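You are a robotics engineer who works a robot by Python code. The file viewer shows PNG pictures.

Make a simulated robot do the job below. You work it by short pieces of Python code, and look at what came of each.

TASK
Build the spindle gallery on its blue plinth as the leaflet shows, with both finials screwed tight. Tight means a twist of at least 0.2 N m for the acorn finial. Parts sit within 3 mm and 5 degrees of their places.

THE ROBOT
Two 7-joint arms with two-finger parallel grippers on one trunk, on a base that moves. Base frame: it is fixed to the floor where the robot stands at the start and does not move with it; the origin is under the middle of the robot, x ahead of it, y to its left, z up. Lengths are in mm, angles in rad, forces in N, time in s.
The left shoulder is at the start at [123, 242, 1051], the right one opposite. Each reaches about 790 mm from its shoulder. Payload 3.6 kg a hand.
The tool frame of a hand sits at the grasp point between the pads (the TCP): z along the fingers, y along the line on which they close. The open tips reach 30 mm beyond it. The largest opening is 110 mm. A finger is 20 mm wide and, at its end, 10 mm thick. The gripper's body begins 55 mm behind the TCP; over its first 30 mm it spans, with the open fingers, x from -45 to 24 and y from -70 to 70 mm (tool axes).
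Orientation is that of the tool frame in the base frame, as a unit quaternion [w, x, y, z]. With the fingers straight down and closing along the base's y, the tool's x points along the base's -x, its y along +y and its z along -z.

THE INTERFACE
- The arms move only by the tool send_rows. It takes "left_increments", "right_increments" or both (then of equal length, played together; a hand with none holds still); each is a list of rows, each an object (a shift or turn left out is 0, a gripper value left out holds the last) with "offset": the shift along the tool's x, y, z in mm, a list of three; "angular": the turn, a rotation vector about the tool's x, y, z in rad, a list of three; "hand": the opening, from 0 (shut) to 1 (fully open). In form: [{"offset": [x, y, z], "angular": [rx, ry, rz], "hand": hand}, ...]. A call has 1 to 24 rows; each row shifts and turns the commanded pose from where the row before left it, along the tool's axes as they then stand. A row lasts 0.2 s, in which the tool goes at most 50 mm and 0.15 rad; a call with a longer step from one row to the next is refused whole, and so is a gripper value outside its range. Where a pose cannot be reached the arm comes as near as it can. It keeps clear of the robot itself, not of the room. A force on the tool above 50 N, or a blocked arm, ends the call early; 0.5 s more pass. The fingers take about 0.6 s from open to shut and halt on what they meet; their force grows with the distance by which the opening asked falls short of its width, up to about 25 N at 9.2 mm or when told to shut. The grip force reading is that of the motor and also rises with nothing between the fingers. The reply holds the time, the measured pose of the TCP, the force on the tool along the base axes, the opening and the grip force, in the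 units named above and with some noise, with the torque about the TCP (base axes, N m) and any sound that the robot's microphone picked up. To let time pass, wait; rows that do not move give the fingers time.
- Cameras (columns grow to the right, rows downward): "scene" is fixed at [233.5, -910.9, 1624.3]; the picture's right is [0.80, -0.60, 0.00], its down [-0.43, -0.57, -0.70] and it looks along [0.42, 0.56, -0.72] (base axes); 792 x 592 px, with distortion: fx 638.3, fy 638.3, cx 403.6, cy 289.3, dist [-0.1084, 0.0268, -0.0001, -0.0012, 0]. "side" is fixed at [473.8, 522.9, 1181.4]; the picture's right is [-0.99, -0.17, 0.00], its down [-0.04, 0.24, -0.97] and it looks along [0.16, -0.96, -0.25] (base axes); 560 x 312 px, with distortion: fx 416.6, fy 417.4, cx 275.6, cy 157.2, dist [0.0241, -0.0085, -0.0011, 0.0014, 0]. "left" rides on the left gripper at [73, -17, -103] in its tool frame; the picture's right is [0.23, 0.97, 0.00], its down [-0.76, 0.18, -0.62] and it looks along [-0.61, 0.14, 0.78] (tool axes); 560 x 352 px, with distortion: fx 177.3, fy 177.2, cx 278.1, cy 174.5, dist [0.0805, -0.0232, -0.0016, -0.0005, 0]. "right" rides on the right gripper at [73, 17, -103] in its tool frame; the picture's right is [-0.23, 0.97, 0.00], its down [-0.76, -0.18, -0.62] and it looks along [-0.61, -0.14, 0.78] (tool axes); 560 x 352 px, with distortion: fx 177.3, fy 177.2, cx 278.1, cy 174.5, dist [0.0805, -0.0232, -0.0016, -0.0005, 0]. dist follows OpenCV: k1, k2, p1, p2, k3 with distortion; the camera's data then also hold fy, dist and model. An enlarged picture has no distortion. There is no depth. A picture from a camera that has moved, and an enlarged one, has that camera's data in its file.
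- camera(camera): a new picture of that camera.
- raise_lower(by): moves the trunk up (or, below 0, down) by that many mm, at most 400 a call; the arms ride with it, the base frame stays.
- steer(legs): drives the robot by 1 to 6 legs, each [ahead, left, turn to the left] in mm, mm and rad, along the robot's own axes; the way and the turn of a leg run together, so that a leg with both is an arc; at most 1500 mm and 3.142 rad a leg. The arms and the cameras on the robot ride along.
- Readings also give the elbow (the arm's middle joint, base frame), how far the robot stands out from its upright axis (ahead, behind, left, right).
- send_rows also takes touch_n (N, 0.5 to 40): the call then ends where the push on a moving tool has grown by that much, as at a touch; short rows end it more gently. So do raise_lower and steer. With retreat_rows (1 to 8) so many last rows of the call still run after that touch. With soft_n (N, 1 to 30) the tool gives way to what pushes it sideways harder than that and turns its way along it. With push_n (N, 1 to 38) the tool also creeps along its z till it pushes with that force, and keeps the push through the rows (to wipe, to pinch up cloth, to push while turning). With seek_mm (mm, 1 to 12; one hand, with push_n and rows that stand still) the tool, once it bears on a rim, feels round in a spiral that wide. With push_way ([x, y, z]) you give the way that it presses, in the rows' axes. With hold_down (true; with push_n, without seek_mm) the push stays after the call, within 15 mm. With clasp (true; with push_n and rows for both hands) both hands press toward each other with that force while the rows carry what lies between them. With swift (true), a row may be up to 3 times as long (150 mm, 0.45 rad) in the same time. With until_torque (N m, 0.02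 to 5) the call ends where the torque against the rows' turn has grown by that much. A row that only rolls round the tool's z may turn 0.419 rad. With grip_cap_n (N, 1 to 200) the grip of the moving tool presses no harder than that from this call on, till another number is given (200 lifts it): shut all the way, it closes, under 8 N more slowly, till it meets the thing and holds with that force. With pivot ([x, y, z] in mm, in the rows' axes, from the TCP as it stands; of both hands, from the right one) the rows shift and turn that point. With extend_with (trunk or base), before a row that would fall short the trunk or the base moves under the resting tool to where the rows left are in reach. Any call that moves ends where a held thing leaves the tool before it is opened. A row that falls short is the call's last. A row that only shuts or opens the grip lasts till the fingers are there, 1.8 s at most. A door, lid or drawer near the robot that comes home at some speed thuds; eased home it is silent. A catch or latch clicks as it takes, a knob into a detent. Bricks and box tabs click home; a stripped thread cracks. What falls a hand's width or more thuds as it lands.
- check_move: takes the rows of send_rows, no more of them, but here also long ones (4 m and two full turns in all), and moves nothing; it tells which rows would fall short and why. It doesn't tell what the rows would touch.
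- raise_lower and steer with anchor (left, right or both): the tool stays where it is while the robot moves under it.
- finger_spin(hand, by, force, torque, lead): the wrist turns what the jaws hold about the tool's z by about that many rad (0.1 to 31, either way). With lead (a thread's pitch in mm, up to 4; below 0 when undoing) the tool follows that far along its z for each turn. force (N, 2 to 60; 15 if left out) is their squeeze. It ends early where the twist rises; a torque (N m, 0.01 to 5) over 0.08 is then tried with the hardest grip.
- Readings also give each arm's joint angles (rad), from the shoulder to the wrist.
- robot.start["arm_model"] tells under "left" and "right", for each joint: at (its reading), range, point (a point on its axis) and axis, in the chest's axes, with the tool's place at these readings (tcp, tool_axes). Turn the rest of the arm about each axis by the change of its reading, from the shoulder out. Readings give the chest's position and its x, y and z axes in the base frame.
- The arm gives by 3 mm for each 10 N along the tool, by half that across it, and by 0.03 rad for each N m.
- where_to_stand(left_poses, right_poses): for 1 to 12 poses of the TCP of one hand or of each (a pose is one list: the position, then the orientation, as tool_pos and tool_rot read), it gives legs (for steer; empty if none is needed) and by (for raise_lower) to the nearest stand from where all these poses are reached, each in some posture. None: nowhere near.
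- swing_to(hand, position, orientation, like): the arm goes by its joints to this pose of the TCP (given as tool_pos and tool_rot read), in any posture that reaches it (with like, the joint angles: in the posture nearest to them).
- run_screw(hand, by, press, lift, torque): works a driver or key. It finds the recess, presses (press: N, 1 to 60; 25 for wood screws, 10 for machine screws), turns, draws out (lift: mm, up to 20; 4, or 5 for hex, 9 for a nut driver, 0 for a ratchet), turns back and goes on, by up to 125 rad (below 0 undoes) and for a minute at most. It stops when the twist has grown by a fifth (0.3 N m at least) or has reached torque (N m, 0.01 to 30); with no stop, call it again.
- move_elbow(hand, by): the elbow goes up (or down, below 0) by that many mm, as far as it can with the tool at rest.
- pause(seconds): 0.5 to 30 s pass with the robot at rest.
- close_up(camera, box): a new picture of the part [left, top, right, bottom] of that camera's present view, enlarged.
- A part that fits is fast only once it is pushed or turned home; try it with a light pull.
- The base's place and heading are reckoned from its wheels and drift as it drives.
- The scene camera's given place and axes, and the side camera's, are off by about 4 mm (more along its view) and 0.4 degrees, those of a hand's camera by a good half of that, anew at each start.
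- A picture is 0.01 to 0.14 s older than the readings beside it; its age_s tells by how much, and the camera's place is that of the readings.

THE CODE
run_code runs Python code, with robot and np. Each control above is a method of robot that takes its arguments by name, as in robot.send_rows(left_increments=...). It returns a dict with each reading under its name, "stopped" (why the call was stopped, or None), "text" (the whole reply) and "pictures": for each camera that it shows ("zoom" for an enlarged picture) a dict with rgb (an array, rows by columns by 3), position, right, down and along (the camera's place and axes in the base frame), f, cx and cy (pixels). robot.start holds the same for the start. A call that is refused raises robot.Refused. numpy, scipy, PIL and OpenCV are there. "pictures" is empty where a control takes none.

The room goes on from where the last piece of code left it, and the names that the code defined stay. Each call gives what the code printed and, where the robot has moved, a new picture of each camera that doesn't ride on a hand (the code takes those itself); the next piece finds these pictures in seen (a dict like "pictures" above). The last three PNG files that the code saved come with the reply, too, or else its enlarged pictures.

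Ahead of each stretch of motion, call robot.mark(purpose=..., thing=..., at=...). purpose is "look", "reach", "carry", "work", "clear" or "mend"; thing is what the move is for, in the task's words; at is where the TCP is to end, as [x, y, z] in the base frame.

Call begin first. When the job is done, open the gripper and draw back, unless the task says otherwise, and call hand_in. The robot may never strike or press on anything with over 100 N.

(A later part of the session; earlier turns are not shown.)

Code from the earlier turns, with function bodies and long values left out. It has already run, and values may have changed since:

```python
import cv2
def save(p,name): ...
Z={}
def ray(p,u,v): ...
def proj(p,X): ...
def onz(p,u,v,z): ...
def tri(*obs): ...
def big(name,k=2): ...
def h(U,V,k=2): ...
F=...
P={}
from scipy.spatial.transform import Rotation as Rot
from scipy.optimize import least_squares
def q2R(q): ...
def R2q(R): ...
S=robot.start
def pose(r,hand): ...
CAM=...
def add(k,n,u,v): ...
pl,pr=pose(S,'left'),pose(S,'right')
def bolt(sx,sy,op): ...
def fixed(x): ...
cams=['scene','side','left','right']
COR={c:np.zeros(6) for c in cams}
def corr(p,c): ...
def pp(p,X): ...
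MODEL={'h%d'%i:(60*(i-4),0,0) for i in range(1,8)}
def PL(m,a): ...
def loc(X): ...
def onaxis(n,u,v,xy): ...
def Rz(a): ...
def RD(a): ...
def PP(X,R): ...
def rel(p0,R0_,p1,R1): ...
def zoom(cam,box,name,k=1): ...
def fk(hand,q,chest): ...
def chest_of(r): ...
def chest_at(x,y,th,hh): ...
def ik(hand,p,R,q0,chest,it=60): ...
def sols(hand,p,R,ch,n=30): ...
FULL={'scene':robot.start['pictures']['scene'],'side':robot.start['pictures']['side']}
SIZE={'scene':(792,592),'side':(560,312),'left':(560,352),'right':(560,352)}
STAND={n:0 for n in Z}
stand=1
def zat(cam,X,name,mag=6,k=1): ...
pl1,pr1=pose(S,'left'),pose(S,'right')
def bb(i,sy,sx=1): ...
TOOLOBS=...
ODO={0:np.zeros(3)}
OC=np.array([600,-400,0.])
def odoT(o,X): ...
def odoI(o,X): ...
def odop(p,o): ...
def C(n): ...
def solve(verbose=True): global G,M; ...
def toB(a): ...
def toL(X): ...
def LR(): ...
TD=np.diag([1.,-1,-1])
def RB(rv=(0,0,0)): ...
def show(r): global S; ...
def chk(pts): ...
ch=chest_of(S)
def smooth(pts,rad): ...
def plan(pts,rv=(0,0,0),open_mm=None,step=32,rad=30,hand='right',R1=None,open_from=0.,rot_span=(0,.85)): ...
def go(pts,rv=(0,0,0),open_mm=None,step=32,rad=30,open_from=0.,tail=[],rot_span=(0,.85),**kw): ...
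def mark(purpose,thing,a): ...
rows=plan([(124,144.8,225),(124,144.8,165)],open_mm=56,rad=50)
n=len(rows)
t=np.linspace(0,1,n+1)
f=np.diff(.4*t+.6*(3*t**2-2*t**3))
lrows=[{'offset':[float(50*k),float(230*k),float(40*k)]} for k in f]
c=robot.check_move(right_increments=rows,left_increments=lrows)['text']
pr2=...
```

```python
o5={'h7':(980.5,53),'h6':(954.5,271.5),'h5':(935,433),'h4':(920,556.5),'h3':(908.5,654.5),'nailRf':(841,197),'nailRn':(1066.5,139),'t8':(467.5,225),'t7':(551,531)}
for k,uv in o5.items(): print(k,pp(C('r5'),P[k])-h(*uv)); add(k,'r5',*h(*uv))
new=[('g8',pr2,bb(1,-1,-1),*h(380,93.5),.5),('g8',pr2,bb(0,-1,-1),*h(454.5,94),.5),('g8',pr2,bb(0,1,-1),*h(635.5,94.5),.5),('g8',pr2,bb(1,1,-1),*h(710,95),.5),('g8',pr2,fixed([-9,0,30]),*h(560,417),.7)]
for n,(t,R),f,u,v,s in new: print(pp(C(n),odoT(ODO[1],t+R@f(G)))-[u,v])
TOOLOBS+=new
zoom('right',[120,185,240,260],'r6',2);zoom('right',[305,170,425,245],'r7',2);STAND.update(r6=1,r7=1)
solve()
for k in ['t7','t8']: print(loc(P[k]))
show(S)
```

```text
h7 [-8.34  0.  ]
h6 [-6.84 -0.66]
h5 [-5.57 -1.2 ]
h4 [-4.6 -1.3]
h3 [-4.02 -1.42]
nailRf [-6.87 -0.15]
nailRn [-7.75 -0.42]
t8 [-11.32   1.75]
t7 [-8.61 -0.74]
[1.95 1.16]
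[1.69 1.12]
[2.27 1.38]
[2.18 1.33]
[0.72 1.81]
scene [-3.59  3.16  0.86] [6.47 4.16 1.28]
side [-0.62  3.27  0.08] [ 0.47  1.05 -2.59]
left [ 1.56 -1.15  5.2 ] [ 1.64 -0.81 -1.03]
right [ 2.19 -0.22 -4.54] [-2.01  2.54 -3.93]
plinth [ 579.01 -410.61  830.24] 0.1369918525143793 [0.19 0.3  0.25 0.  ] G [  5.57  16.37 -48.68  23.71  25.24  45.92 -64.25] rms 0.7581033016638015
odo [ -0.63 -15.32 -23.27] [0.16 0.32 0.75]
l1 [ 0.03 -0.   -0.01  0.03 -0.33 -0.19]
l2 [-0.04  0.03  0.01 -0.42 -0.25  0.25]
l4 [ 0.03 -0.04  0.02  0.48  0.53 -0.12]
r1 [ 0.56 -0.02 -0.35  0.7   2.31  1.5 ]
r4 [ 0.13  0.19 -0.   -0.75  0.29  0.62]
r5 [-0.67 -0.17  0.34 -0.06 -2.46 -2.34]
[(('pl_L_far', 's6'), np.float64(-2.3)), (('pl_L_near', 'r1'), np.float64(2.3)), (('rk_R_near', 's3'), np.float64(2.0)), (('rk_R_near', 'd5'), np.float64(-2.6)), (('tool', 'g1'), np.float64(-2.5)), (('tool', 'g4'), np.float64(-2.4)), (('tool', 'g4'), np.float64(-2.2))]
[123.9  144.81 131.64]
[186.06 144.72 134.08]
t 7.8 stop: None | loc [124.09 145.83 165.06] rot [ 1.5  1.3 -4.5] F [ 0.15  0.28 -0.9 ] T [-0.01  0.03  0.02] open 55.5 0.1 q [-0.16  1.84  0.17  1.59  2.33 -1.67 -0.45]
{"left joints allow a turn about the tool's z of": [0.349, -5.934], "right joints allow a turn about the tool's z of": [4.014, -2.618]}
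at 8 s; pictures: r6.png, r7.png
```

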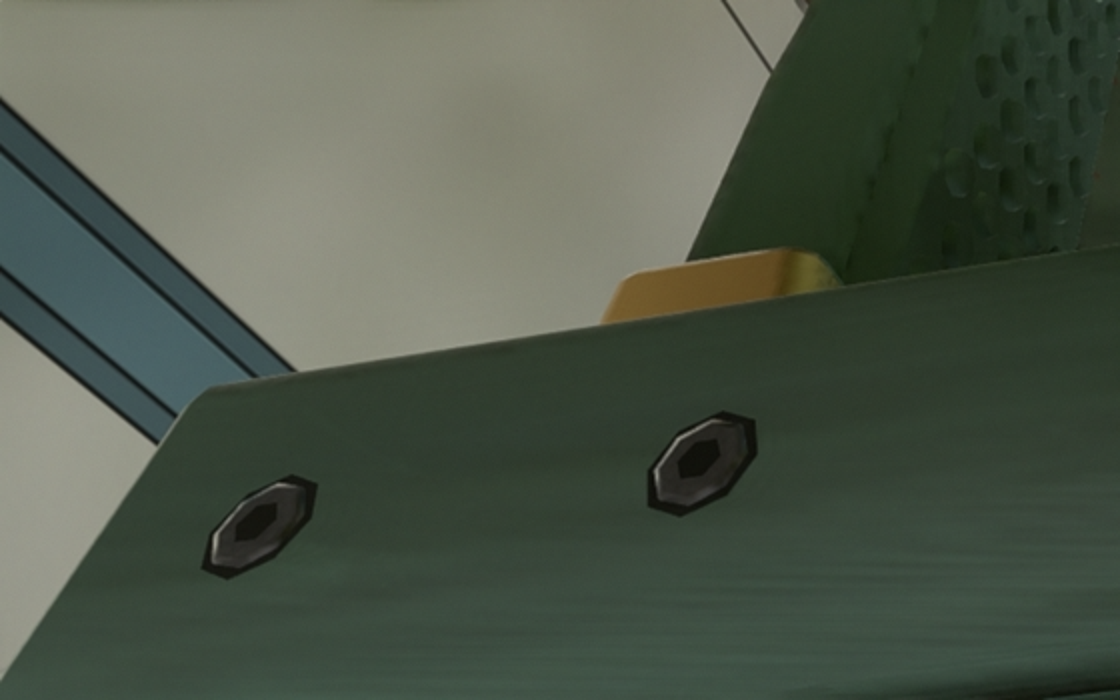

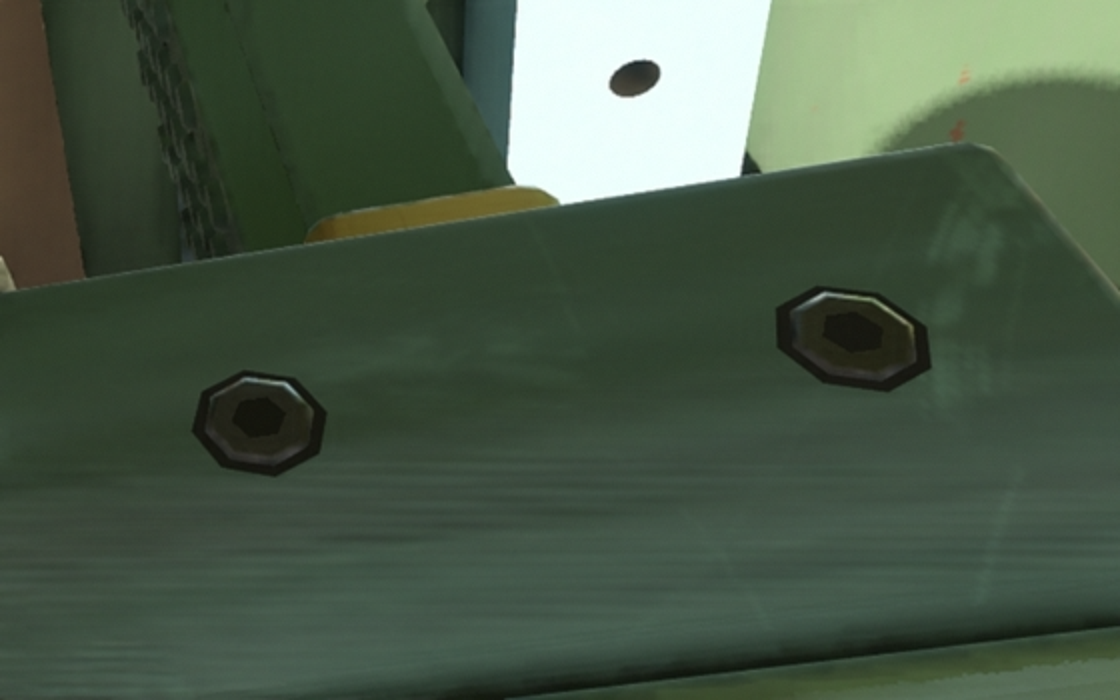

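```python
go([(124,144.4,88)],step=25)
show(robot.send_rows(right_increments=[{'hand':0},{},{}]))
zat('side',PL(M,(124,145,100)),'g9',4.5,2); zoom('right',[170,40,400,200],'r8',2); STAND['r8']=1
```

```text
t 9.2 stop: None | loc [124.17 144.4   86.76] rot [-2.8  0.2  3.9] F [ 0.39 -0.06  0.1 ] T [0.   0.01 0.  ] open 55.5 0.0 q [-0.42  1.83  0.23  1.59  2.19 -1.41 -0.55]
{"right joints allow a turn about the tool's z of": [4.189, -2.443]}
t 10.1 stop: None | loc [123.99 145.84  87.76] rot [-2.8  0.2  3.9] F [0.74 0.18 1.2 ] T [0.04 0.   0.  ] open 31.1 25.1 q [-0.42  1.83  0.23  1.59  2.2  -1.41 -0.55]
{'left_mean force': [0.01, 0.12, -0.14], 'right_mean force': [-0.13, -0.1, 0.5], "right joints allow a turn about the tool's z of": [4.189, -2.443]}
at 10 s; pictures: scene, side, g9.png, r8.png
```

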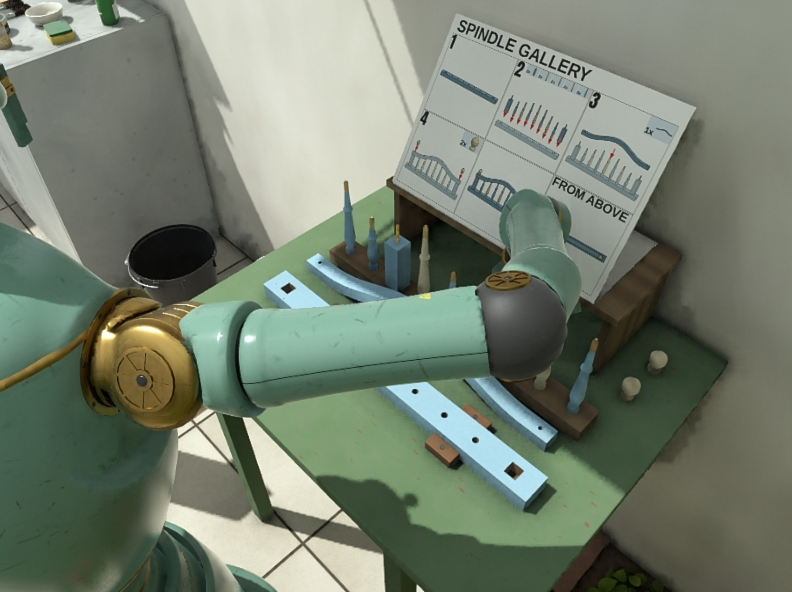

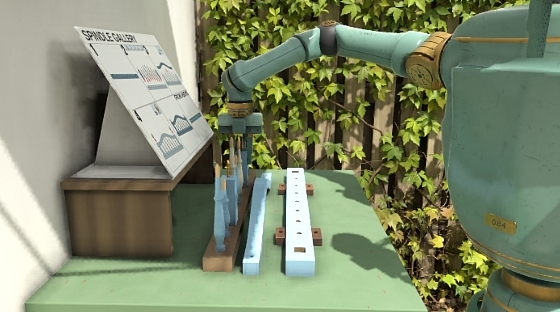

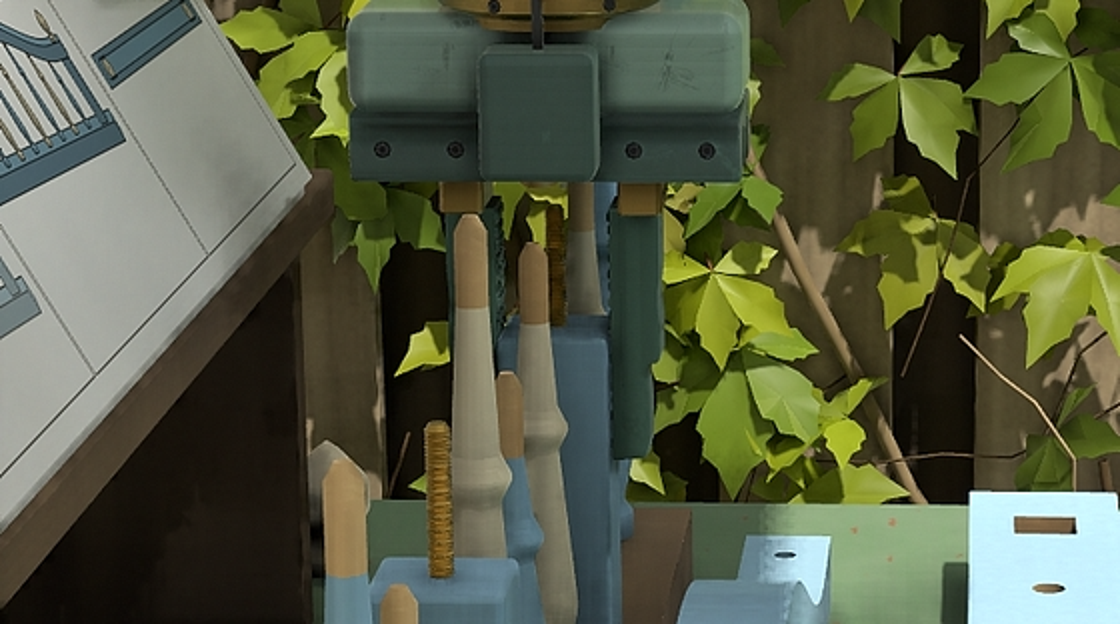

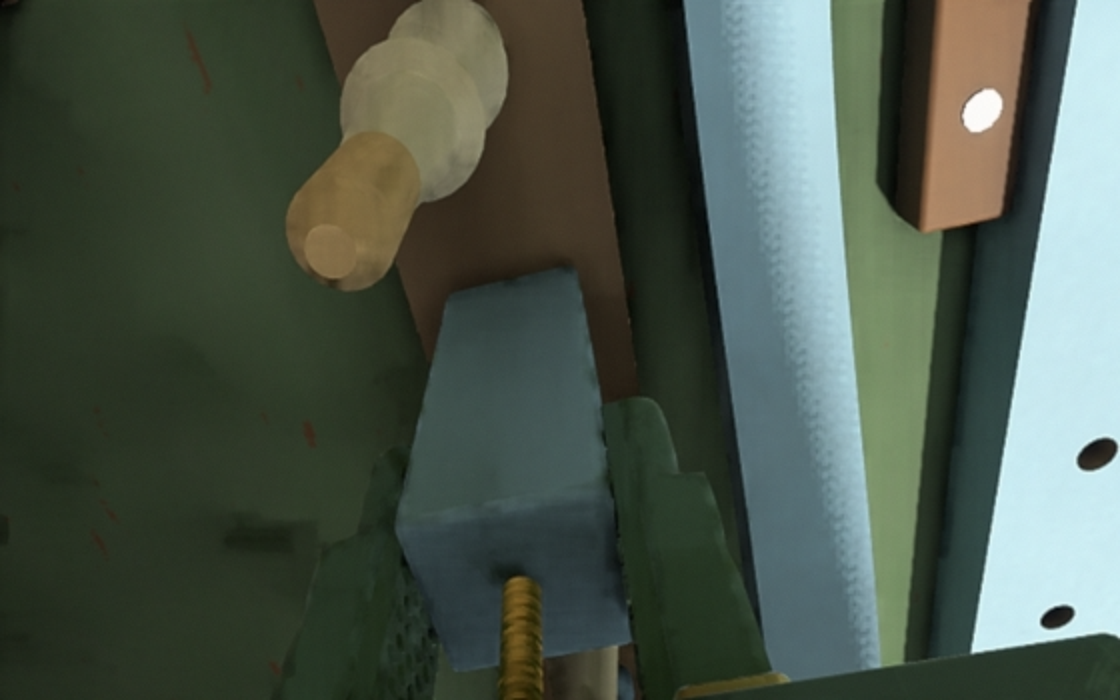

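```python
for i in range(6):
    p=robot.camera(camera='right')['pictures']['right']; print(p['position'],p['right']*1000,p['along']*1000)
for n,(t,R) in (('r1',pr),('r4',pr1),('r5',pr2),('r8',pose(S,'right'))):
    p=Z[n]; print(R.T@(p['position']-t),R.T@p['right']*1000,R.T@p['along']*1000)
print(S['text'])
```

```text
[ 737.6 -570.1 1020. ] [-997.9   64.6    1.8] [  38.7  621.  -782.8]
[ 737.6 -570.1 1020. ] [-997.9   64.6    1.8] [  38.7  621.  -782.8]
[ 737.6 -570.1 1020. ] [-997.9   64.6    1.8] [  38.7  621.  -782.8]
[ 737.6 -570.1 1020. ] [-997.9   64.6    1.8] [  38.7  621.  -782.8]
[ 737.6 -570.1 1020. ] [-997.9   64.6    1.8] [  38.7  621.  -782.8]
[ 737.6 -570.1 1020. ] [-997.9   64.6    1.8] [  38.7  621.  -782.8]
[  74.    14.8 -100.4] [-228.2  973.6    0.8] [-606.2 -142.7  782.4]
[ 75.74  16.71 -99.97] [-227.13  973.77    0.24] [-607.9  -141.95  781.29]
[  73.57   17.79 -102.82] [-227.66  973.67   -1.78] [-605.41 -140.07  783.4 ]
[  73.23   18.2  -101.97] [-226.82  973.93    1.  ] [-606.14 -141.88  782.54]
time_s: 10.1
left_tool_pos: [213.3, 30.5, 1198.0]
left_tool_rot: [0.001, -0.342, 0.94, -0.001]
left_force: [-0.3, -0.9, -0.4]
left_mean force: [0.01, 0.12, -0.14]
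left_torque: [0.01, 0.0, 0.0]
left_opening: 110.0
left_grasp_force: 0.0
left_joint angles: [2.562, 0.826, -1.703, 2.032, -1.625, 2.168, -2.667]
left_elbow: [-40.7, 151.5, 1322.1]
right_tool_pos: [743.3, -494.9, 918.0]
right_tool_rot: [0.001, 0.763, -0.647, -0.001]
right_force: [0.3, -0.7, 1.2]
right_mean force: [-0.13, -0.1, 0.5]
right_torque: [0.01, -0.04, 0.0]
right_opening: 31.1
right_grasp_force: 25.1
right_joint angles: [-0.424, 1.831, 0.23, 1.587, 2.199, -1.412, -0.553]
right_elbow: [529.8, -664.7, 1209.2]
right joints allow a turn about the tool's z of: [4.189, -2.443]
trunk travel left (down, up): [-270.0, 493.0]
robot x, y, heading: [64.1, -348.8, 0.704]
stands out: [487.0, 271.0, 516.0, 628.0]
chest position: [112.6, -309.2, 1156.9]
chest axes: [[0.7526, 0.6346, -0.1758], [-0.6446, 0.7645, 0.0], [0.1345, 0.1133, 0.9844]]
at 10 s; pictures: none, as the robot has not moved
```

```python
from scipy.ndimage import map_coordinates, gaussian_filter
import time
def ppN(p,X):
    d=X-p['position']; z=d@p['along']; return np.stack([p['cx']+p['f']*(d@p['right'])/z,p['cy']+p['f']*(d@p['down'])/z],-1)
def rect(p,X,e1,e2,h1,h2=None,res=.1):
    h2=h1 if h2 is None else h2
    a,b=np.meshgrid(np.arange(-h1,h1+res/2,res),np.arange(-h2,h2+res/2,res))
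    uv=ppN(p,X+a[...,None]*e1+b[...,None]*e2).astype(np.float32)
    return cv2.remap(p['rgb'],uv[...,0],uv[...,1],cv2.INTER_CUBIC,borderMode=cv2.BORDER_REPLICATE)
def circle(p,X,e1,e2,r0,sign,search=4,chan=2):
    H=r0+search+2.5; im=rect(p,X,e1,e2,H)[...,chan].astype(np.float32); im=gaussian_filter(im,1.5)
    lg=np.log(im+15); gy,gx=np.gradient(lg); n=int((r0+.6)*10); a,b=np.meshgrid(np.arange(-n,n+1),np.arange(-n,n+1)); rr=np.hypot(a,b)+1e-6
    g=np.hypot(gx,gy); k=1/(g+.02); gx*=k; gy*=k
    w=np.exp(-((rr/10-r0)/.3)**2); sc_=sign*(cv2.filter2D(gx,-1,(w*a/rr).astype(np.float32))+cv2.filter2D(gy,-1,(w*b/rr).astype(np.float32)))/w.sum()
    A,Bq=np.meshgrid(np.arange(im.shape[1])/10-H,np.arange(im.shape[0])/10-H); sc_[np.hypot(A,Bq)>search]=-9
    j,i=np.unravel_index(sc_.argmax(),sc_.shape); c=np.array([A[j,i],Bq[j,i]])
    th=np.linspace(0,2*np.pi,48,endpoint=False); rs=np.arange(r0-1.1,r0+1.11,.05); d=np.stack([np.cos(th),np.sin(th)],1)
    q=(c+rs[:,None,None]*d+H)*10; pr_=map_coordinates(im,[q[...,1],q[...,0]],order=1); gr=np.clip(sign*np.gradient(pr_,axis=0),0,None)**3+1e-9
    re=(gr*rs[:,None]).sum(0)/gr.sum(0); Am=np.c_[d,np.ones(48)]; s=np.linalg.lstsq(Am,re,rcond=None)[0]
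    return c+s[:2],s[2],float(np.std(re-Am@s)),float(sc_.max())
def axesL(): return Rz(M[3]-np.pi/2).T   # rows: u,w,z in the true frame
RC0=np.array([[-.2275,.9738,0],[-.7616,-.1779,-.6231],[-.6068,-.1418,.7821]]).T; U_,_,V_=np.linalg.svd(RC0); RC0=U_@V_
HE=np.array([75.5,18.,-104.,0,0,0])
def camfrom(p,t,R,he=None):
    he=HE if he is None else he
    q=dict(p); q['position']=t+R@he[:3]; q['right'],q['down'],q['along']=(R@Rot.from_rotvec(he[3:]).as_matrix()@RC0).T; return q
def truepose(r=None):
    t,R=pose(S if r is None else r,'right'); return odoT(ODO[stand],t),Rz(ODO[stand][2])@R
def shot(cam,u,v,mag):
    W,H=SIZE[cam]; a,b=W/mag/2,H/mag/2; u=np.clip(u,a,W-a); v=np.clip(v,b,H-b)
    return robot.close_up(camera=cam,box=[float(u-a),float(v-b),float(u+a),float(v+b)])['pictures']['zoom']
def fshot(cam,X,mag=6): return corr(shot(cam,*proj(corr(FULL[cam],COR[cam]),X)[0],mag),COR[cam])
FEAT={'h%d'%i:(4.55,1) for i in range(1,8)}; FEAT.update({k:(3.6,-1) for k in('nailLf','nailLn','nailRf','nailRn')}); FEAT.update(rl_hL=(3.2,1),rl_hR=(3.2,1))
def observe(verbose=False):
    t,R=truepose(); e=axesL(); ob=[]; full=camfrom(Z['right0'],t,R)
    for k,(r0,sg) in FEAT.items():
        X=P[k]; d=X-full['position']
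        if d@full['along']<.5*np.linalg.norm(d): continue
        u,v=proj(full,X)[0]
        if not(8<u<552 and 8<v<232-u*.125): continue
        p=shot('right',u,v,4); c,r_,rms,sc_=circle(camfrom(p,t,R),X,e[0],e[1],r0,sg)
        good=rms<.17 and abs(r_-r0)<.35 and sc_>.45
        if verbose: print(k,c,round(r_,2),round(rms,2),round(sc_,2),good)
        if good: ob.append(('w',k,{a:p[a] for a in('f','cx','cy')},pp(camfrom(p,t,R),X+c[0]*e[0]+c[1]*e[1])))
    for cam,sx in (('side',-1),('scene',1)):
        raw=shot(cam,*proj(corr(FULL[cam],COR[cam]),t+R@[sx*G[3],0,G[6]])[0],5.5); p=corr(raw,COR[cam])
        for i,sy in((0,1),(0,-1),(1,1),(1,-1)):
            X=t+R@bb(i,sy,sx)(G); c,r_,rms,sc_=circle(p,X,R[:,1],R[:,2],2.4,1,3,1); good=rms<.25 and abs(r_-2.4)<.4 and sc_>.4
            if verbose: print(cam,i,sy,c,round(r_,2),round(rms,2),round(sc_,2),good)
            if good: ob.append((cam,(i,sy,sx),{a:raw[a] for a in raw if a!='rgb'},pp(p,X+c[0]*R[:,1]+c[1]*R[:,2])))
    return ob
t0=time.time(); ob=observe(True); print(time.time()-t0)
save(Z['r8'],'x.png')
```

```text
h4 [0.41 2.58] 5.04 0.04 0.81 False
h5 [0.12 2.23] 5.08 0.03 0.71 False
h6 [-0.14  1.91] 5.09 0.02 0.68 False
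nailRf [-0.07  1.34] 4.01 0.04 0.45 False
nailRn [-0.42  1.61] 3.83 0.35 0.33 False
side 0 1 [-0.1  -0.42] 2.36 0.08 0.71 True
side 0 -1 [-0.05 -0.42] 2.37 0.05 0.71 True
side 1 1 [-0.07 -0.45] 2.36 0.06 0.74 True
side 1 -1 [-0.12 -0.41] 2.36 0.05 0.73 True
scene 0 1 [-2.19 -0.28] 2.26 0.48 0.05 False
scene 0 -1 [-1.72  0.82] 2.39 0.38 0.06 False
scene 1 1 [0.13 2.74] 2.13 0.36 0.08 False
scene 1 -1 [-2.77  0.47] 2.47 0.36 0.09 False
2.1140453815460205
at 10 s; pictures: x.png
```

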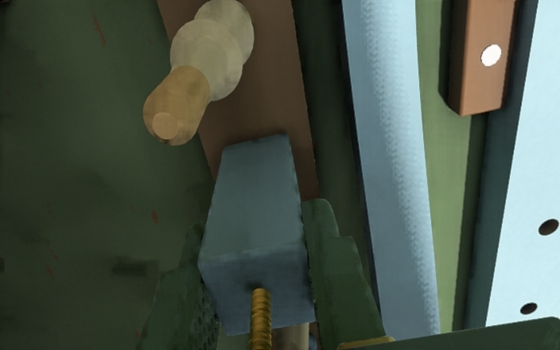

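```python
FEAT.update({'h%d'%i:(5.08,1) for i in range(1,8)}); FEAT.update({k:(4.0,-1) for k in('nailLf','nailLn','nailRf','nailRn')}); FEAT.update(rl_hL=(3.4,1),rl_hR=(3.4,1))
def intr(n): return {a:Z[n][a] for a in Z[n] if a!='rgb'}
SHOTS=[]
for hp_,st,names in((pr,0,['r1']),(pr1,1,['r4']),(pr2,1,['r5']),(pl,0,[]),(pl1,1,[])):
    ob=[('w',k,intr(n),np.array([u,v]),1.2 if k[0]=='t' else .6) for k,o in F.items() for n,u,v in o if n in names]
    ob+=[(CAM[n],f,intr(n),np.array([u,v]),s) for n,hq,f,u,v,s in TOOLOBS if hq is hp_ and CAM[n]!='right']
    SHOTS.append(dict(t=hp_[0],R=hp_[1],st=st,ob=ob))
def newshot(extra=[],verbose=False):
    ob=[(c,k if c=='w' else bb(*k),p,uv,.3 if c!='scene' else .8) for c,k,p,uv in observe(verbose)]
    t,R=pose(S,'right'); return dict(t=t,R=R,st=stand,ob=ob+extra)
SHOTS.append(newshot([('w','t8',intr('r8'),np.array(h(330,251)),1),('w','nailRf',intr('r8'),np.array(h(982,110)),.5)]))
HANDOBS=[('r6',bb(1,-1),h(256,522),1.5),('r6',bb(0,-1),h(699,458),1.5),('r7',bb(0,1),h(259,416.5),1.5),('r7',bb(1,1),h(853,330.5),1.5),
('r5',lambda g:np.array([9.3,27.75,29.5]),h(672,475),1.5),('r5',lambda g:np.array([9.3,-27.75,29.5]),h(412,531),1.5)]
def shotpose(sh,e,od): return odoT(od,sh['t'])+e[:3],Rot.from_rotvec(e[3:]).as_matrix()@Rz(od[2])@sh['R']
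SIG=np.array([.6,.6,.6,.002,.002,.002])
def shotres(sh,e,od,he,g,pt,cc):
    t,R=shotpose(sh,e,od); out=[]; hc=camfrom({},t,R,he); fc={}
    for c,k,p,uv,s in sh['ob']:
        if c=='w': out+=list((pp({**p,**hc},pt(k))-uv)/s)
        else: out+=list((pp({**p,**cc[c]},t+R@k(g))-uv)/s)
    return out+list(e/SIG)
def ext(p): return {a:p[a] for a in('position','right','down','along')}
def solve():
    global M,G,HE
    names=[k for k in F if k not in MODEL and len(F[k])>1]
    i0=29+3*stand; i1=i0+6*len(SHOTS)
    x0=np.concatenate([COR['scene'],COR['side'],HE,M,G]+[ODO.get(i+1,ODO[1]) for i in range(stand)]+[np.zeros(6*len(SHOTS))]+[P[k] for k in names])
    def res(x):
        cc={'scene':ext(corr(FULL['scene'],x[:6])),'side':ext(corr(FULL['side'],x[6:12]))}; he=x[12:18]; m=x[18:22]; g=x[22:29]; out=[]
        od=[np.zeros(3)]+[x[29+3*i:32+3*i] for i in range(stand)]
        pts={k:PL(m,a) for k,a in MODEL.items()}; pts.update({k:x[i1+3*i:i1+3*i+3] for i,k in enumerate(names)})
        for k,o in F.items():
            for n,u,v in o:
                if CAM[n] in cc: out+=list((pp({**Z[n],**cc[CAM[n]]},pts[k])-[u,v])/(1.5 if k[0]=='t' or k[:2]=='rk' else .5))
        for i,sh in enumerate(SHOTS): out+=shotres(sh,x[i0+6*i:][:6],od[sh['st']],he,g,pts.get,cc)
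        for n,f,uv,s in HANDOBS: out+=list((pp(camfrom(Z[n],np.zeros(3),np.eye(3),he),f(g))-uv)/s)
        out+=list(x[:12]/([4,4,7,.007,.007,.007]*2))+list((he-[74,17,-102,0,0,0])/[3,3,3,.005,.005,.005])
        return np.array(out)
    s=least_squares(res,x0,x_scale='jac',max_nfev=6); x=s.x; sd_=np.sqrt(np.diag(np.linalg.inv(s.jac.T@s.jac)))
    k6=np.array([1,1,1,1e3,1e3,1e3])
    COR['scene'],COR['side'],HE,M,G=x[:6],x[6:12],x[12:18],x[18:22],x[22:29]
    print('scene',x[:6]*k6,'side',x[6:12]*k6,'\nHE',HE*k6,sd_[12:18]*k6,'\nM',M,'G',G,'rms',np.sqrt(np.mean(s.fun**2)),np.abs(s.fun).max(),'hand',s.fun[-18-2*len(HANDOBS):-18])
    for i in range(stand): ODO[i+1]=x[29+3*i:32+3*i]; print('odo',ODO[i+1]*[1,1,1000])
    for i in range(len(SHOTS)): print(i,x[i0+6*i:][:6]*k6)
    for i,k in enumerate(names): P[k]=x[i1+3*i:i1+3+3*i]
    for k in MODEL: P[k]=PL(M,MODEL[k])
solve()
def locate(keep=False,verbose=False):
    global TL,RL
    sh=newshot(verbose=verbose); cc={c:ext(corr(FULL[c],COR[c])) for c in FULL}
    s=least_squares(lambda e:shotres(sh,e,ODO[stand],HE,G,P.get,cc),np.zeros(6),x_scale=SIG,loss='soft_l1',f_scale=2)
    t,R=shotpose(sh,s.x,ODO[stand]); TL=loc(t); RL=axesL()@R
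    print('seen at',TL,'rot',(Rot.from_matrix(RL@TD).as_rotvec()*1000).round(1),[o[1] if o[0]=='w' else o[0][:2] for o in sh['ob']],'maxres',np.abs(s.fun).max().round(1))
    if keep: SHOTS.append(sh)
    S['right_tool_pos']=list(odoI(ODO[stand],t)); S['right_tool_rot']=R2q(Rz(-ODO[stand][2])@R)
locate()
for k in P:
    if k[0]=='t' or k[:4]=='rl_h': print(k,loc(P[k]))
```

```text
scene [-4.02  3.77  1.19  7.45  4.77  0.66] side [-0.84  3.12 -0.49  0.21  0.78 -1.27] 
HE [  75.75   18.51 -104.21   -1.87   -0.4    -3.63] [0.24 0.12 0.3  0.9  1.16 1.21] 
M [ 579.59 -410.26  830.08    0.14] G [  5.57  16.3  -48.73  23.43  25.21  45.93 -64.35] rms 0.5319505179926884 2.252801960447376 hand [-0.04 -0.28 -0.17 -0.09 -0.06 -0.09  0.08  0.18 -1.95  0.41  0.94 -0.68]
odo [ -0.6  -15.24 -21.31]
0 [ 0.12 -0.06 -0.04  0.57  0.47  0.06]
1 [-0.46 -0.27 -0.54  0.25 -1.19 -0.79]
2 [ 0.14 -0.22  0.15 -0.5   1.68  0.93]
3 [-0.03  0.02 -0.21  1.6   0.57  0.78]
4 [ 0.18  0.03  0.31  0.21  0.6  -0.06]
5 [ 0.14  0.46  0.46 -0.57 -0.87  0.4 ]
seen at [123.55 145.72  88.38] rot [-2.2 -0.3  6.1] ['h4', 'h5', 'h6', 'h7', 'nailRf', 'si', 'si', 'si', 'si'] maxres 0.8
rl_hL [-267.39   85.56   -5.81]
rl_hR [232.67  85.04  -5.84]
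t1 [-248.14  145.17  157.48]
t2 [-185.94  145.12  113.15]
t3 [-123.98  144.95  132.02]
t4 [-62.16 145.15 167.23]
t5 [ -0.15 144.83 113.2 ]
t6 [ 61.83 144.91 134.04]
t7 [123.99 144.81 131.7 ]
t8 [186.09 145.   134.04]
t9 [247.94 145.04 157.02]
at 10 s; pictures: 121_zoom.png, 122_zoom.png, 123_zoom.png
```

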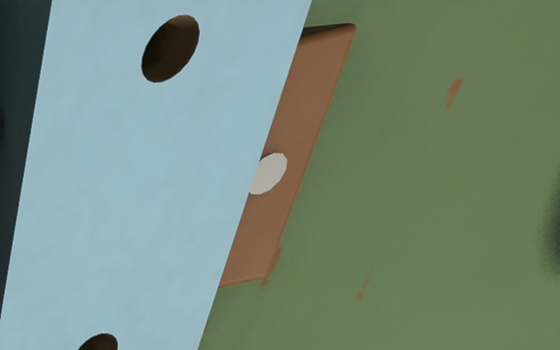

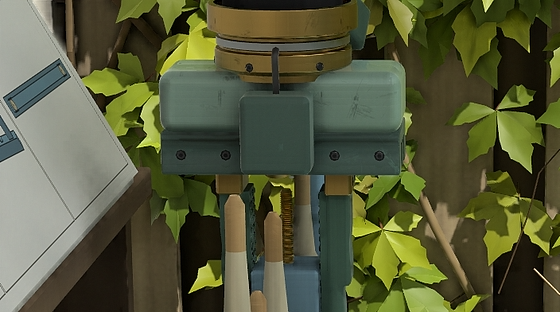

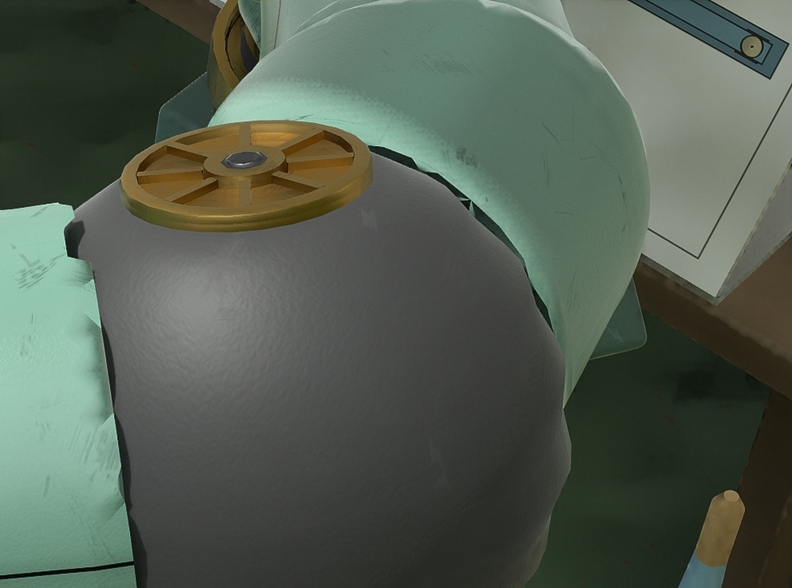

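```python
mark('carry','right post',(250,0,92))
go([(123.6,145.4,155),(249.6,0,155),(249.6,0,124)],step=25,rad=30,tail=[{}])
locate(True)
zat('scene',PL(M,(250,0,25)),'a',6); zat('side',PL(M,(250,0,25)),'b',6,2); zoom('right',[170,40,400,200],'c',2)
```

```text
t 13.6 stop: None | loc [251.98  -0.82 123.92] rot [ 1.5  1.3 -2.6] F [-0.49  0.08 -0.6 ] T [-0.03  0.01 -0.02] open 31.1 24.8 q [ 0.85  2.19 -1.19  2.    2.21 -1.2  -0.87]
{"right joints allow a turn about the tool's z of": [4.538, -2.443]}
seen at [251.41  -0.37 122.85] rot [-0.3  1.8 -2.4] ['rl_hR', 'si', 'si', 'si', 'si'] maxres 1.8
at 14 s; pictures: scene, side, a.png, b.png, c.png
```

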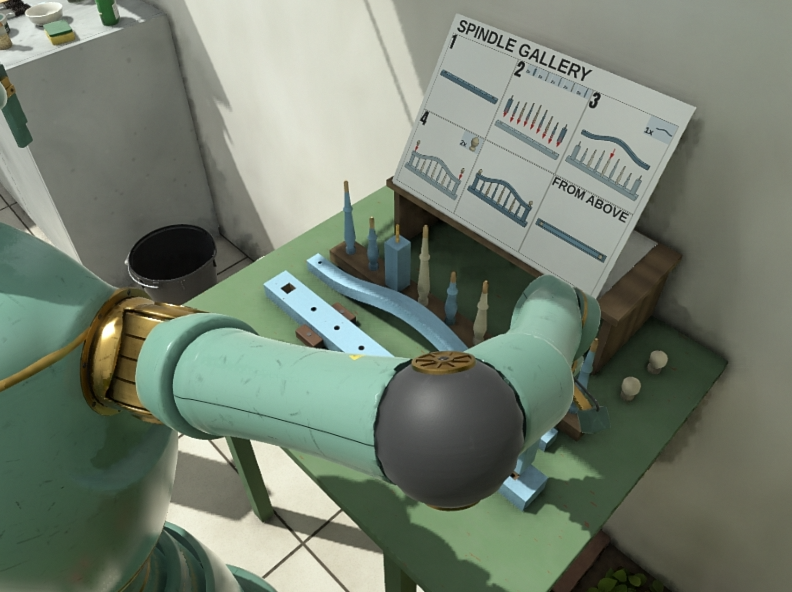

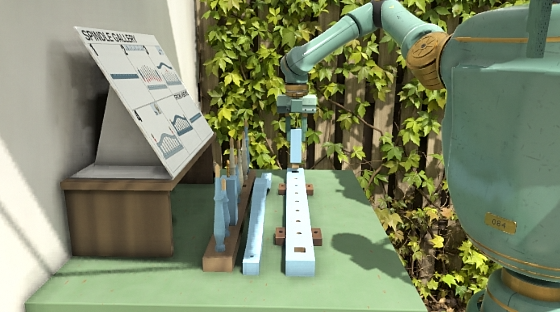

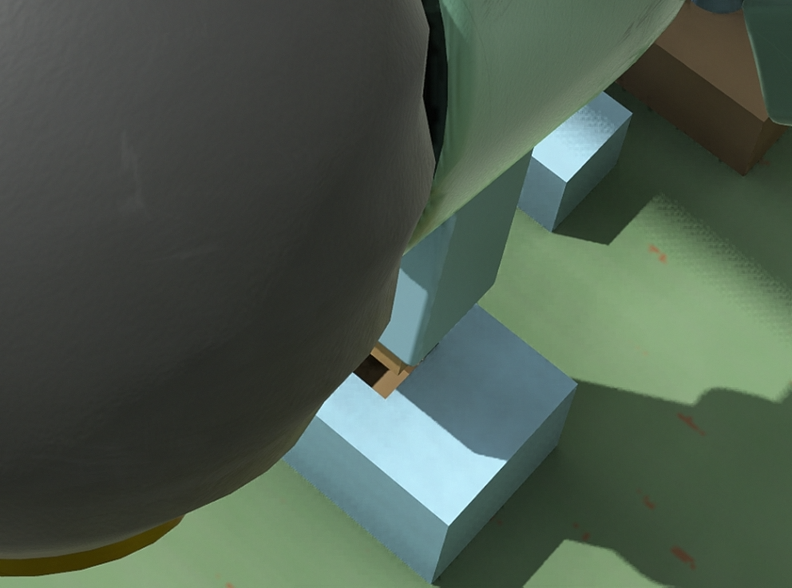

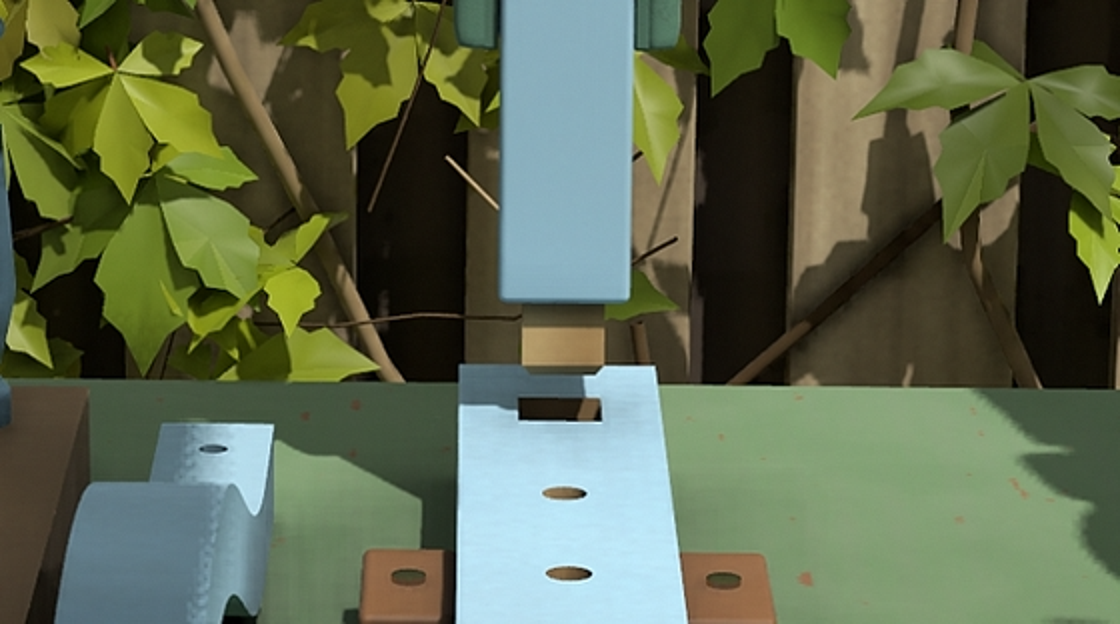

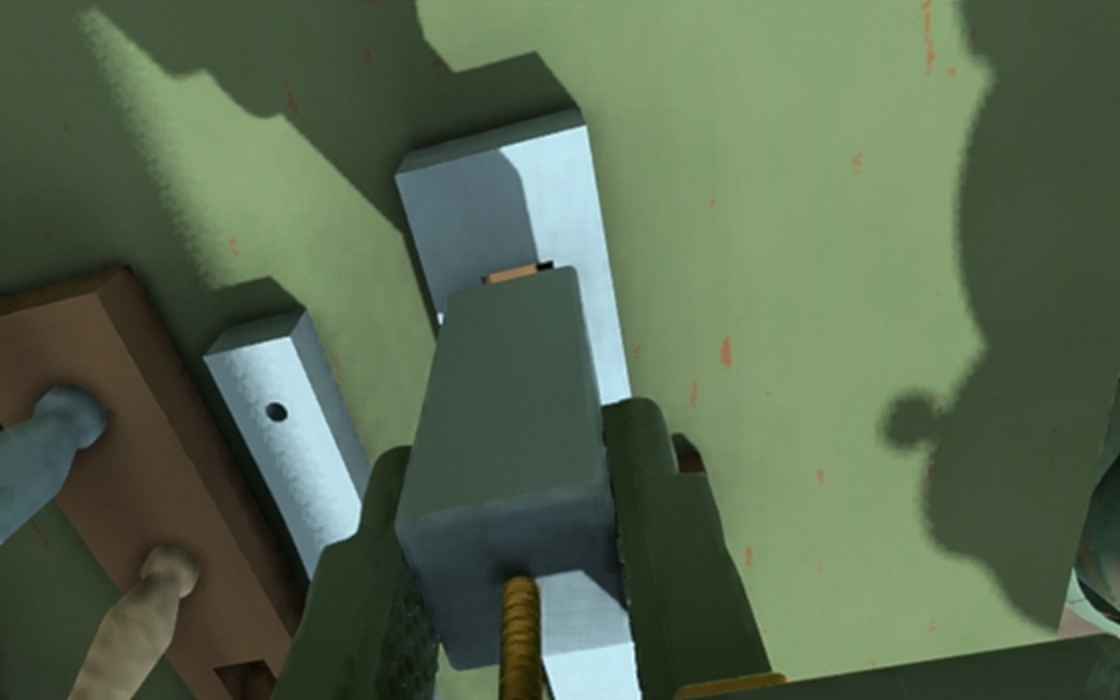

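```python
def hcam(n): return camfrom(Z[n],*truepose())
def onL(p,u,v,axis,val):
    o,d=ray(p,u,v); o=loc(o); d=axesL()@d; return o+d*(val-o[axis])/d[axis]
print(onL(hcam('c'),*h(395,176),2,0),onL(hcam('c'),*h(586,125),2,0), onL(C('b'),*h(563,366),0,241.5),onL(C('b'),*h(565,303),0,235.5))
go([(249.7,0.2,115),(249.7,0.2,91.5)],step=8,rad=3,touch_n=8,tail=[{},{}])
locate()
zat('scene',PL(M,(250,0,25)),'a',6); zat('side',PL(M,(250,0,25)),'b',6,2)
```

```text
[289.76  24.99   0.  ] [289.95 -25.01   0.  ] [241.5   -0.4   13.63] [235.5   -0.55  31.26]
t 15.5 stop: None | loc [248.01  -1.6   92.52] rot [ 8.  -6.3 -2.6] F [ 1.49  1.08 -1.1 ] T [ 0.13 -0.09  0.03] open 31.1 25.2 q [ 0.84  2.14 -1.25  2.01  2.1  -1.11 -0.84]
{'left_mean force': [0.0, -0.16, 0.03], 'right_mean force': [1.53, -0.58, -0.46], "right joints allow a turn about the tool's z of": [4.712, -2.269]}
seen at [248.23  -0.87  92.53] rot [ 6.1 -6.1 -3. ] ['rl_hR', 'si', 'si', 'si', 'si'] maxres 1.3
at 16 s; pictures: scene, side, a.png, b.png
```

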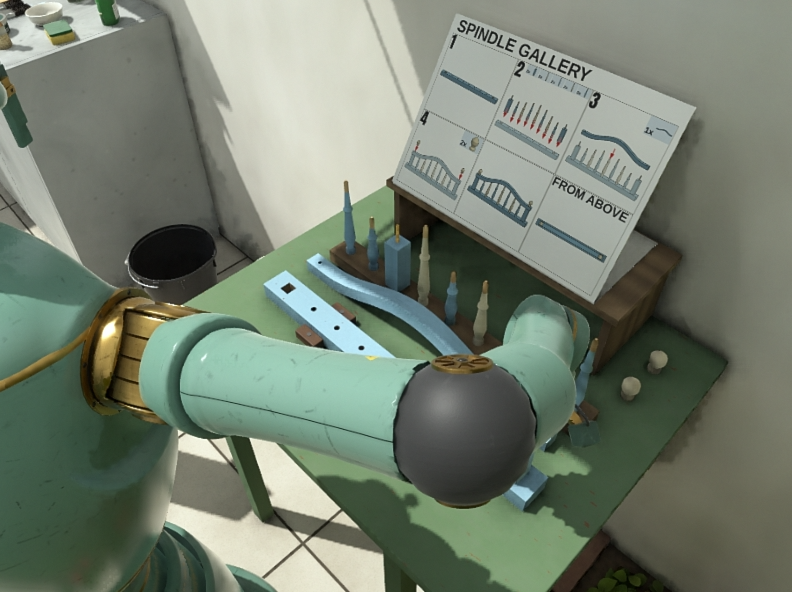

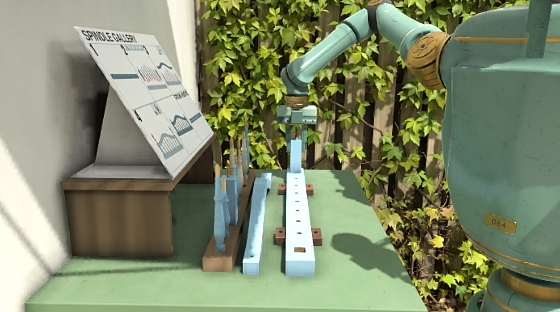

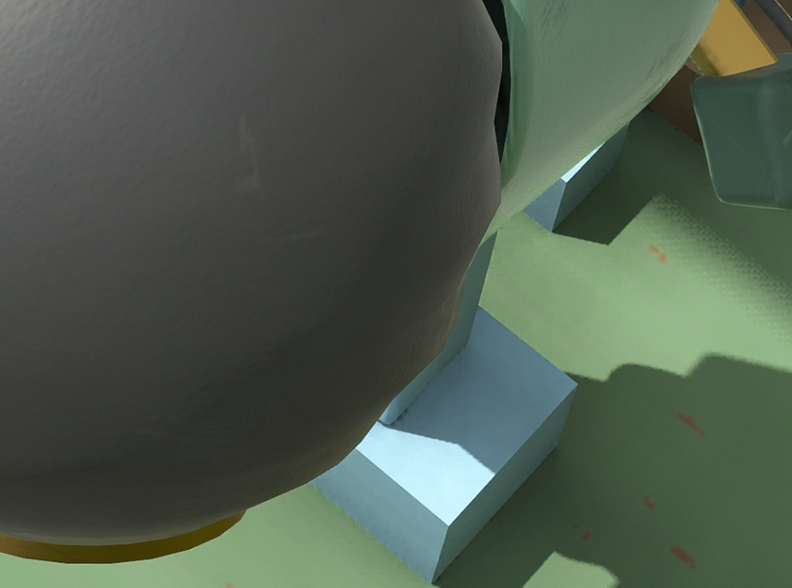

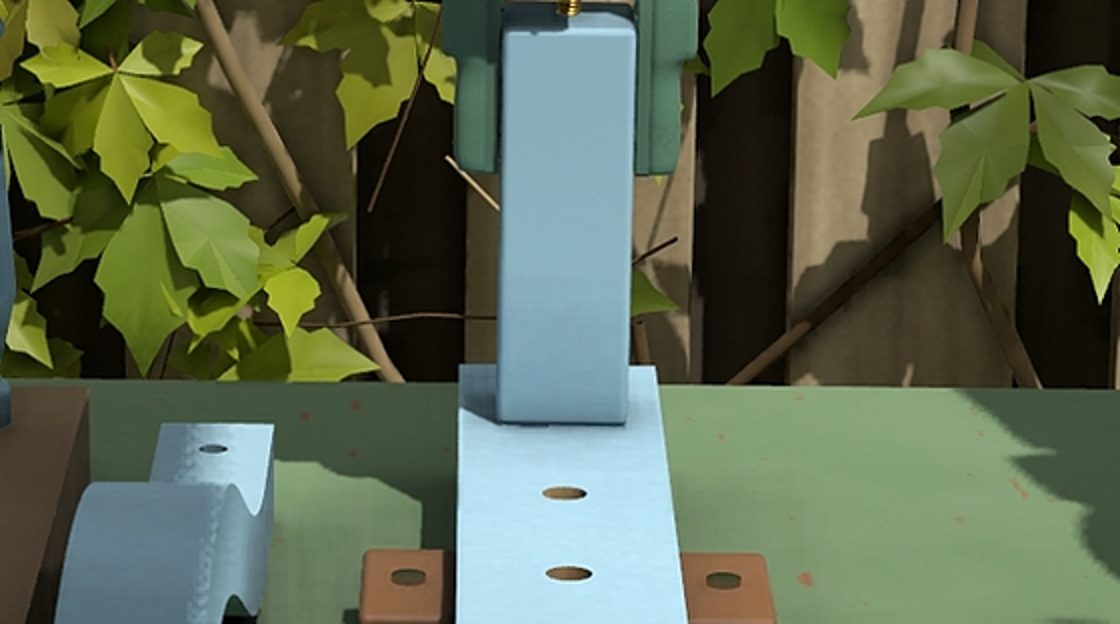

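```python
CMD=[toB((248.2,-0.8,92.6)),RB((.002,-.003,-.001))]
def plan(pts,rv=(0,0,0),open_mm=None,step=32,rad=30,open_from=0.,rot_span=(0,.85)):
    p0,Ra=CMD; R1=Ra if rv is None else RB(rv)
    c=smooth([p0]+[toB(a) for a in pts],rad); s=np.r_[0,np.cumsum(np.linalg.norm(np.diff(c,axis=0),axis=1))]
    w=Rot.from_matrix(Ra.T@R1).as_rotvec()
    n=int(min(22,max(1,np.ceil(1.3*s[-1]/step),np.ceil(1.32*np.linalg.norm(w)/.145/(rot_span[1]-rot_span[0])))))
    t=np.linspace(0,1,n+1); f=.4*t+.6*(3*t**2-2*t**3); rows=[]; pa,Rp=p0,Ra
    for fi in f[1:]:
        pb=np.array([np.interp(fi*s[-1],s,c[:,j]) for j in range(3)])
        Rb=Ra@Rot.from_rotvec(w*np.clip((fi-rot_span[0])/(rot_span[1]-rot_span[0]),0,1)).as_matrix()
        row=rel(pa,Rp,pb,Rb)
        if open_mm is not None and fi>=open_from: row['hand']=open_mm/110
        rows.append(row); pa,Rp=pb,Rb
    return rows
def send(rows,**kw):
    r=robot.send_rows(right_increments=rows,**kw); show(r)
    if r['stopped'] or 'push_n' in kw or 'soft_n' in kw: CMD[:]=pose(r,'right')
    else:
        for w in rows:
            CMD[0]=CMD[0]+CMD[1]@np.array(w.get('offset',[0,0,0])); CMD[1]=CMD[1]@Rot.from_rotvec(w.get('angular',[0,0,0])).as_matrix()
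    return r
def go(pts,rv=(0,0,0),open_mm=None,step=32,rad=30,open_from=0.,head=[],tail=[],rot_span=(0,.85),**kw):
    return send(head+plan(pts,rv,open_mm,step,rad,open_from,rot_span)+tail,**kw)
def trust(g=.5):
    t,R=pose(S,'right'); w=Rot.from_matrix(R@CMD[1].T).as_rotvec()
    print('  seen-cmd',LR().T@(t-CMD[0]),(LR().T@w*1000).round(1))
    CMD[0]=CMD[0]+g*(t-CMD[0]); CMD[1]=Rot.from_rotvec(g*w).as_matrix()@CMD[1]
def show(r):
    global S
    S=r; p_,R_=pose(r,'right')
    print('t',r['time_s'],'stop:',r['stopped'],'| loc',toL(p_),'rot',(Rot.from_matrix(LR().T@R_@TD).as_rotvec()*1000).round(1),'F',LR().T@r.get('right_mean force',r['right_force']),'T',LR().T@r['right_torque'],'open',r['right_opening'],r['right_grasp_force'],'q',np.array(r['right_joint angles']))
    ex={k:v for k,v in r.items() if k not in robot.start and 'allow' not in k and 'mean' not in k}
    if ex: print(ex)
    return r
def here(): return toL(CMD[0])
mark('work','right post',(250,0,92))
go([(249.4,-0.1,89.5)],step=2,tail=[{},{}],touch_n=10)
locate()
if TL[2]<93.5:
    mark('clear','right post',(250,0,180))
    send([{'hand':50/110}])
    mark('reach','short blue spindle',(0,145,121))
    go([(249.5,0,200),(0,60,200),(0,145,190),(0,145,150)],open_mm=30,open_from=.3,step=40,rad=[35,50,25],tail=[{}])
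    locate(True);trust(.6)
    zat('side',PL(M,(0,145,130)),'b',6,2); zoom('right',[170,40,400,200],'c',2);zat('scene',PL(M,(250,0,65)),'a',6)
```

```text
t 16.7 stop: None | loc [248.38  -0.55  90.72] rot [ 4.3  1.1 -2.6] F [-0.63  0.55  6.31] T [-0.06  0.16  0.02] open 31.1 24.9 q [ 0.84  2.13 -1.26  2.    2.12 -1.12 -0.86]
seen at [248.89  -0.49  92.32] rot [ 2.   1.5 -2.9] ['rl_hR', 'si', 'si', 'si', 'si'] maxres 2.7
t 18.1 stop: None | loc [249.66   0.46  91.42] rot [ 2.8 -0.2 -2.6] F [ 0.5  -0.07 -0.35] T [ 0.02 -0.    0.  ] open 50.6 0.0 q [ 0.84  2.13 -1.25  2.    2.12 -1.12 -0.86]
t 21.7 stop: None | loc [  1.53 143.67 149.52] rot [ 4.3  1.1 -1.1] F [0.11 0.08 0.  ] T [ 0.02 -0.   -0.02] open 30.5 0.2 q [-0.49  2.24  0.26  1.64  2.46 -1.26 -0.43]
seen at [  0.44 143.95 149.36] rot [3.2 0.9 0. ] ['h1', 'h2', 'h3', 'h4', 'h5', 'nailLf', 'nailLn', 'si', 'si', 'si', 'si'] maxres 1.9
  seen-cmd [ 0.44 -1.05 -0.64] [3.2 0.9 0. ]
at 22 s; pictures: scene, side, b.png, c.png, a.png
```

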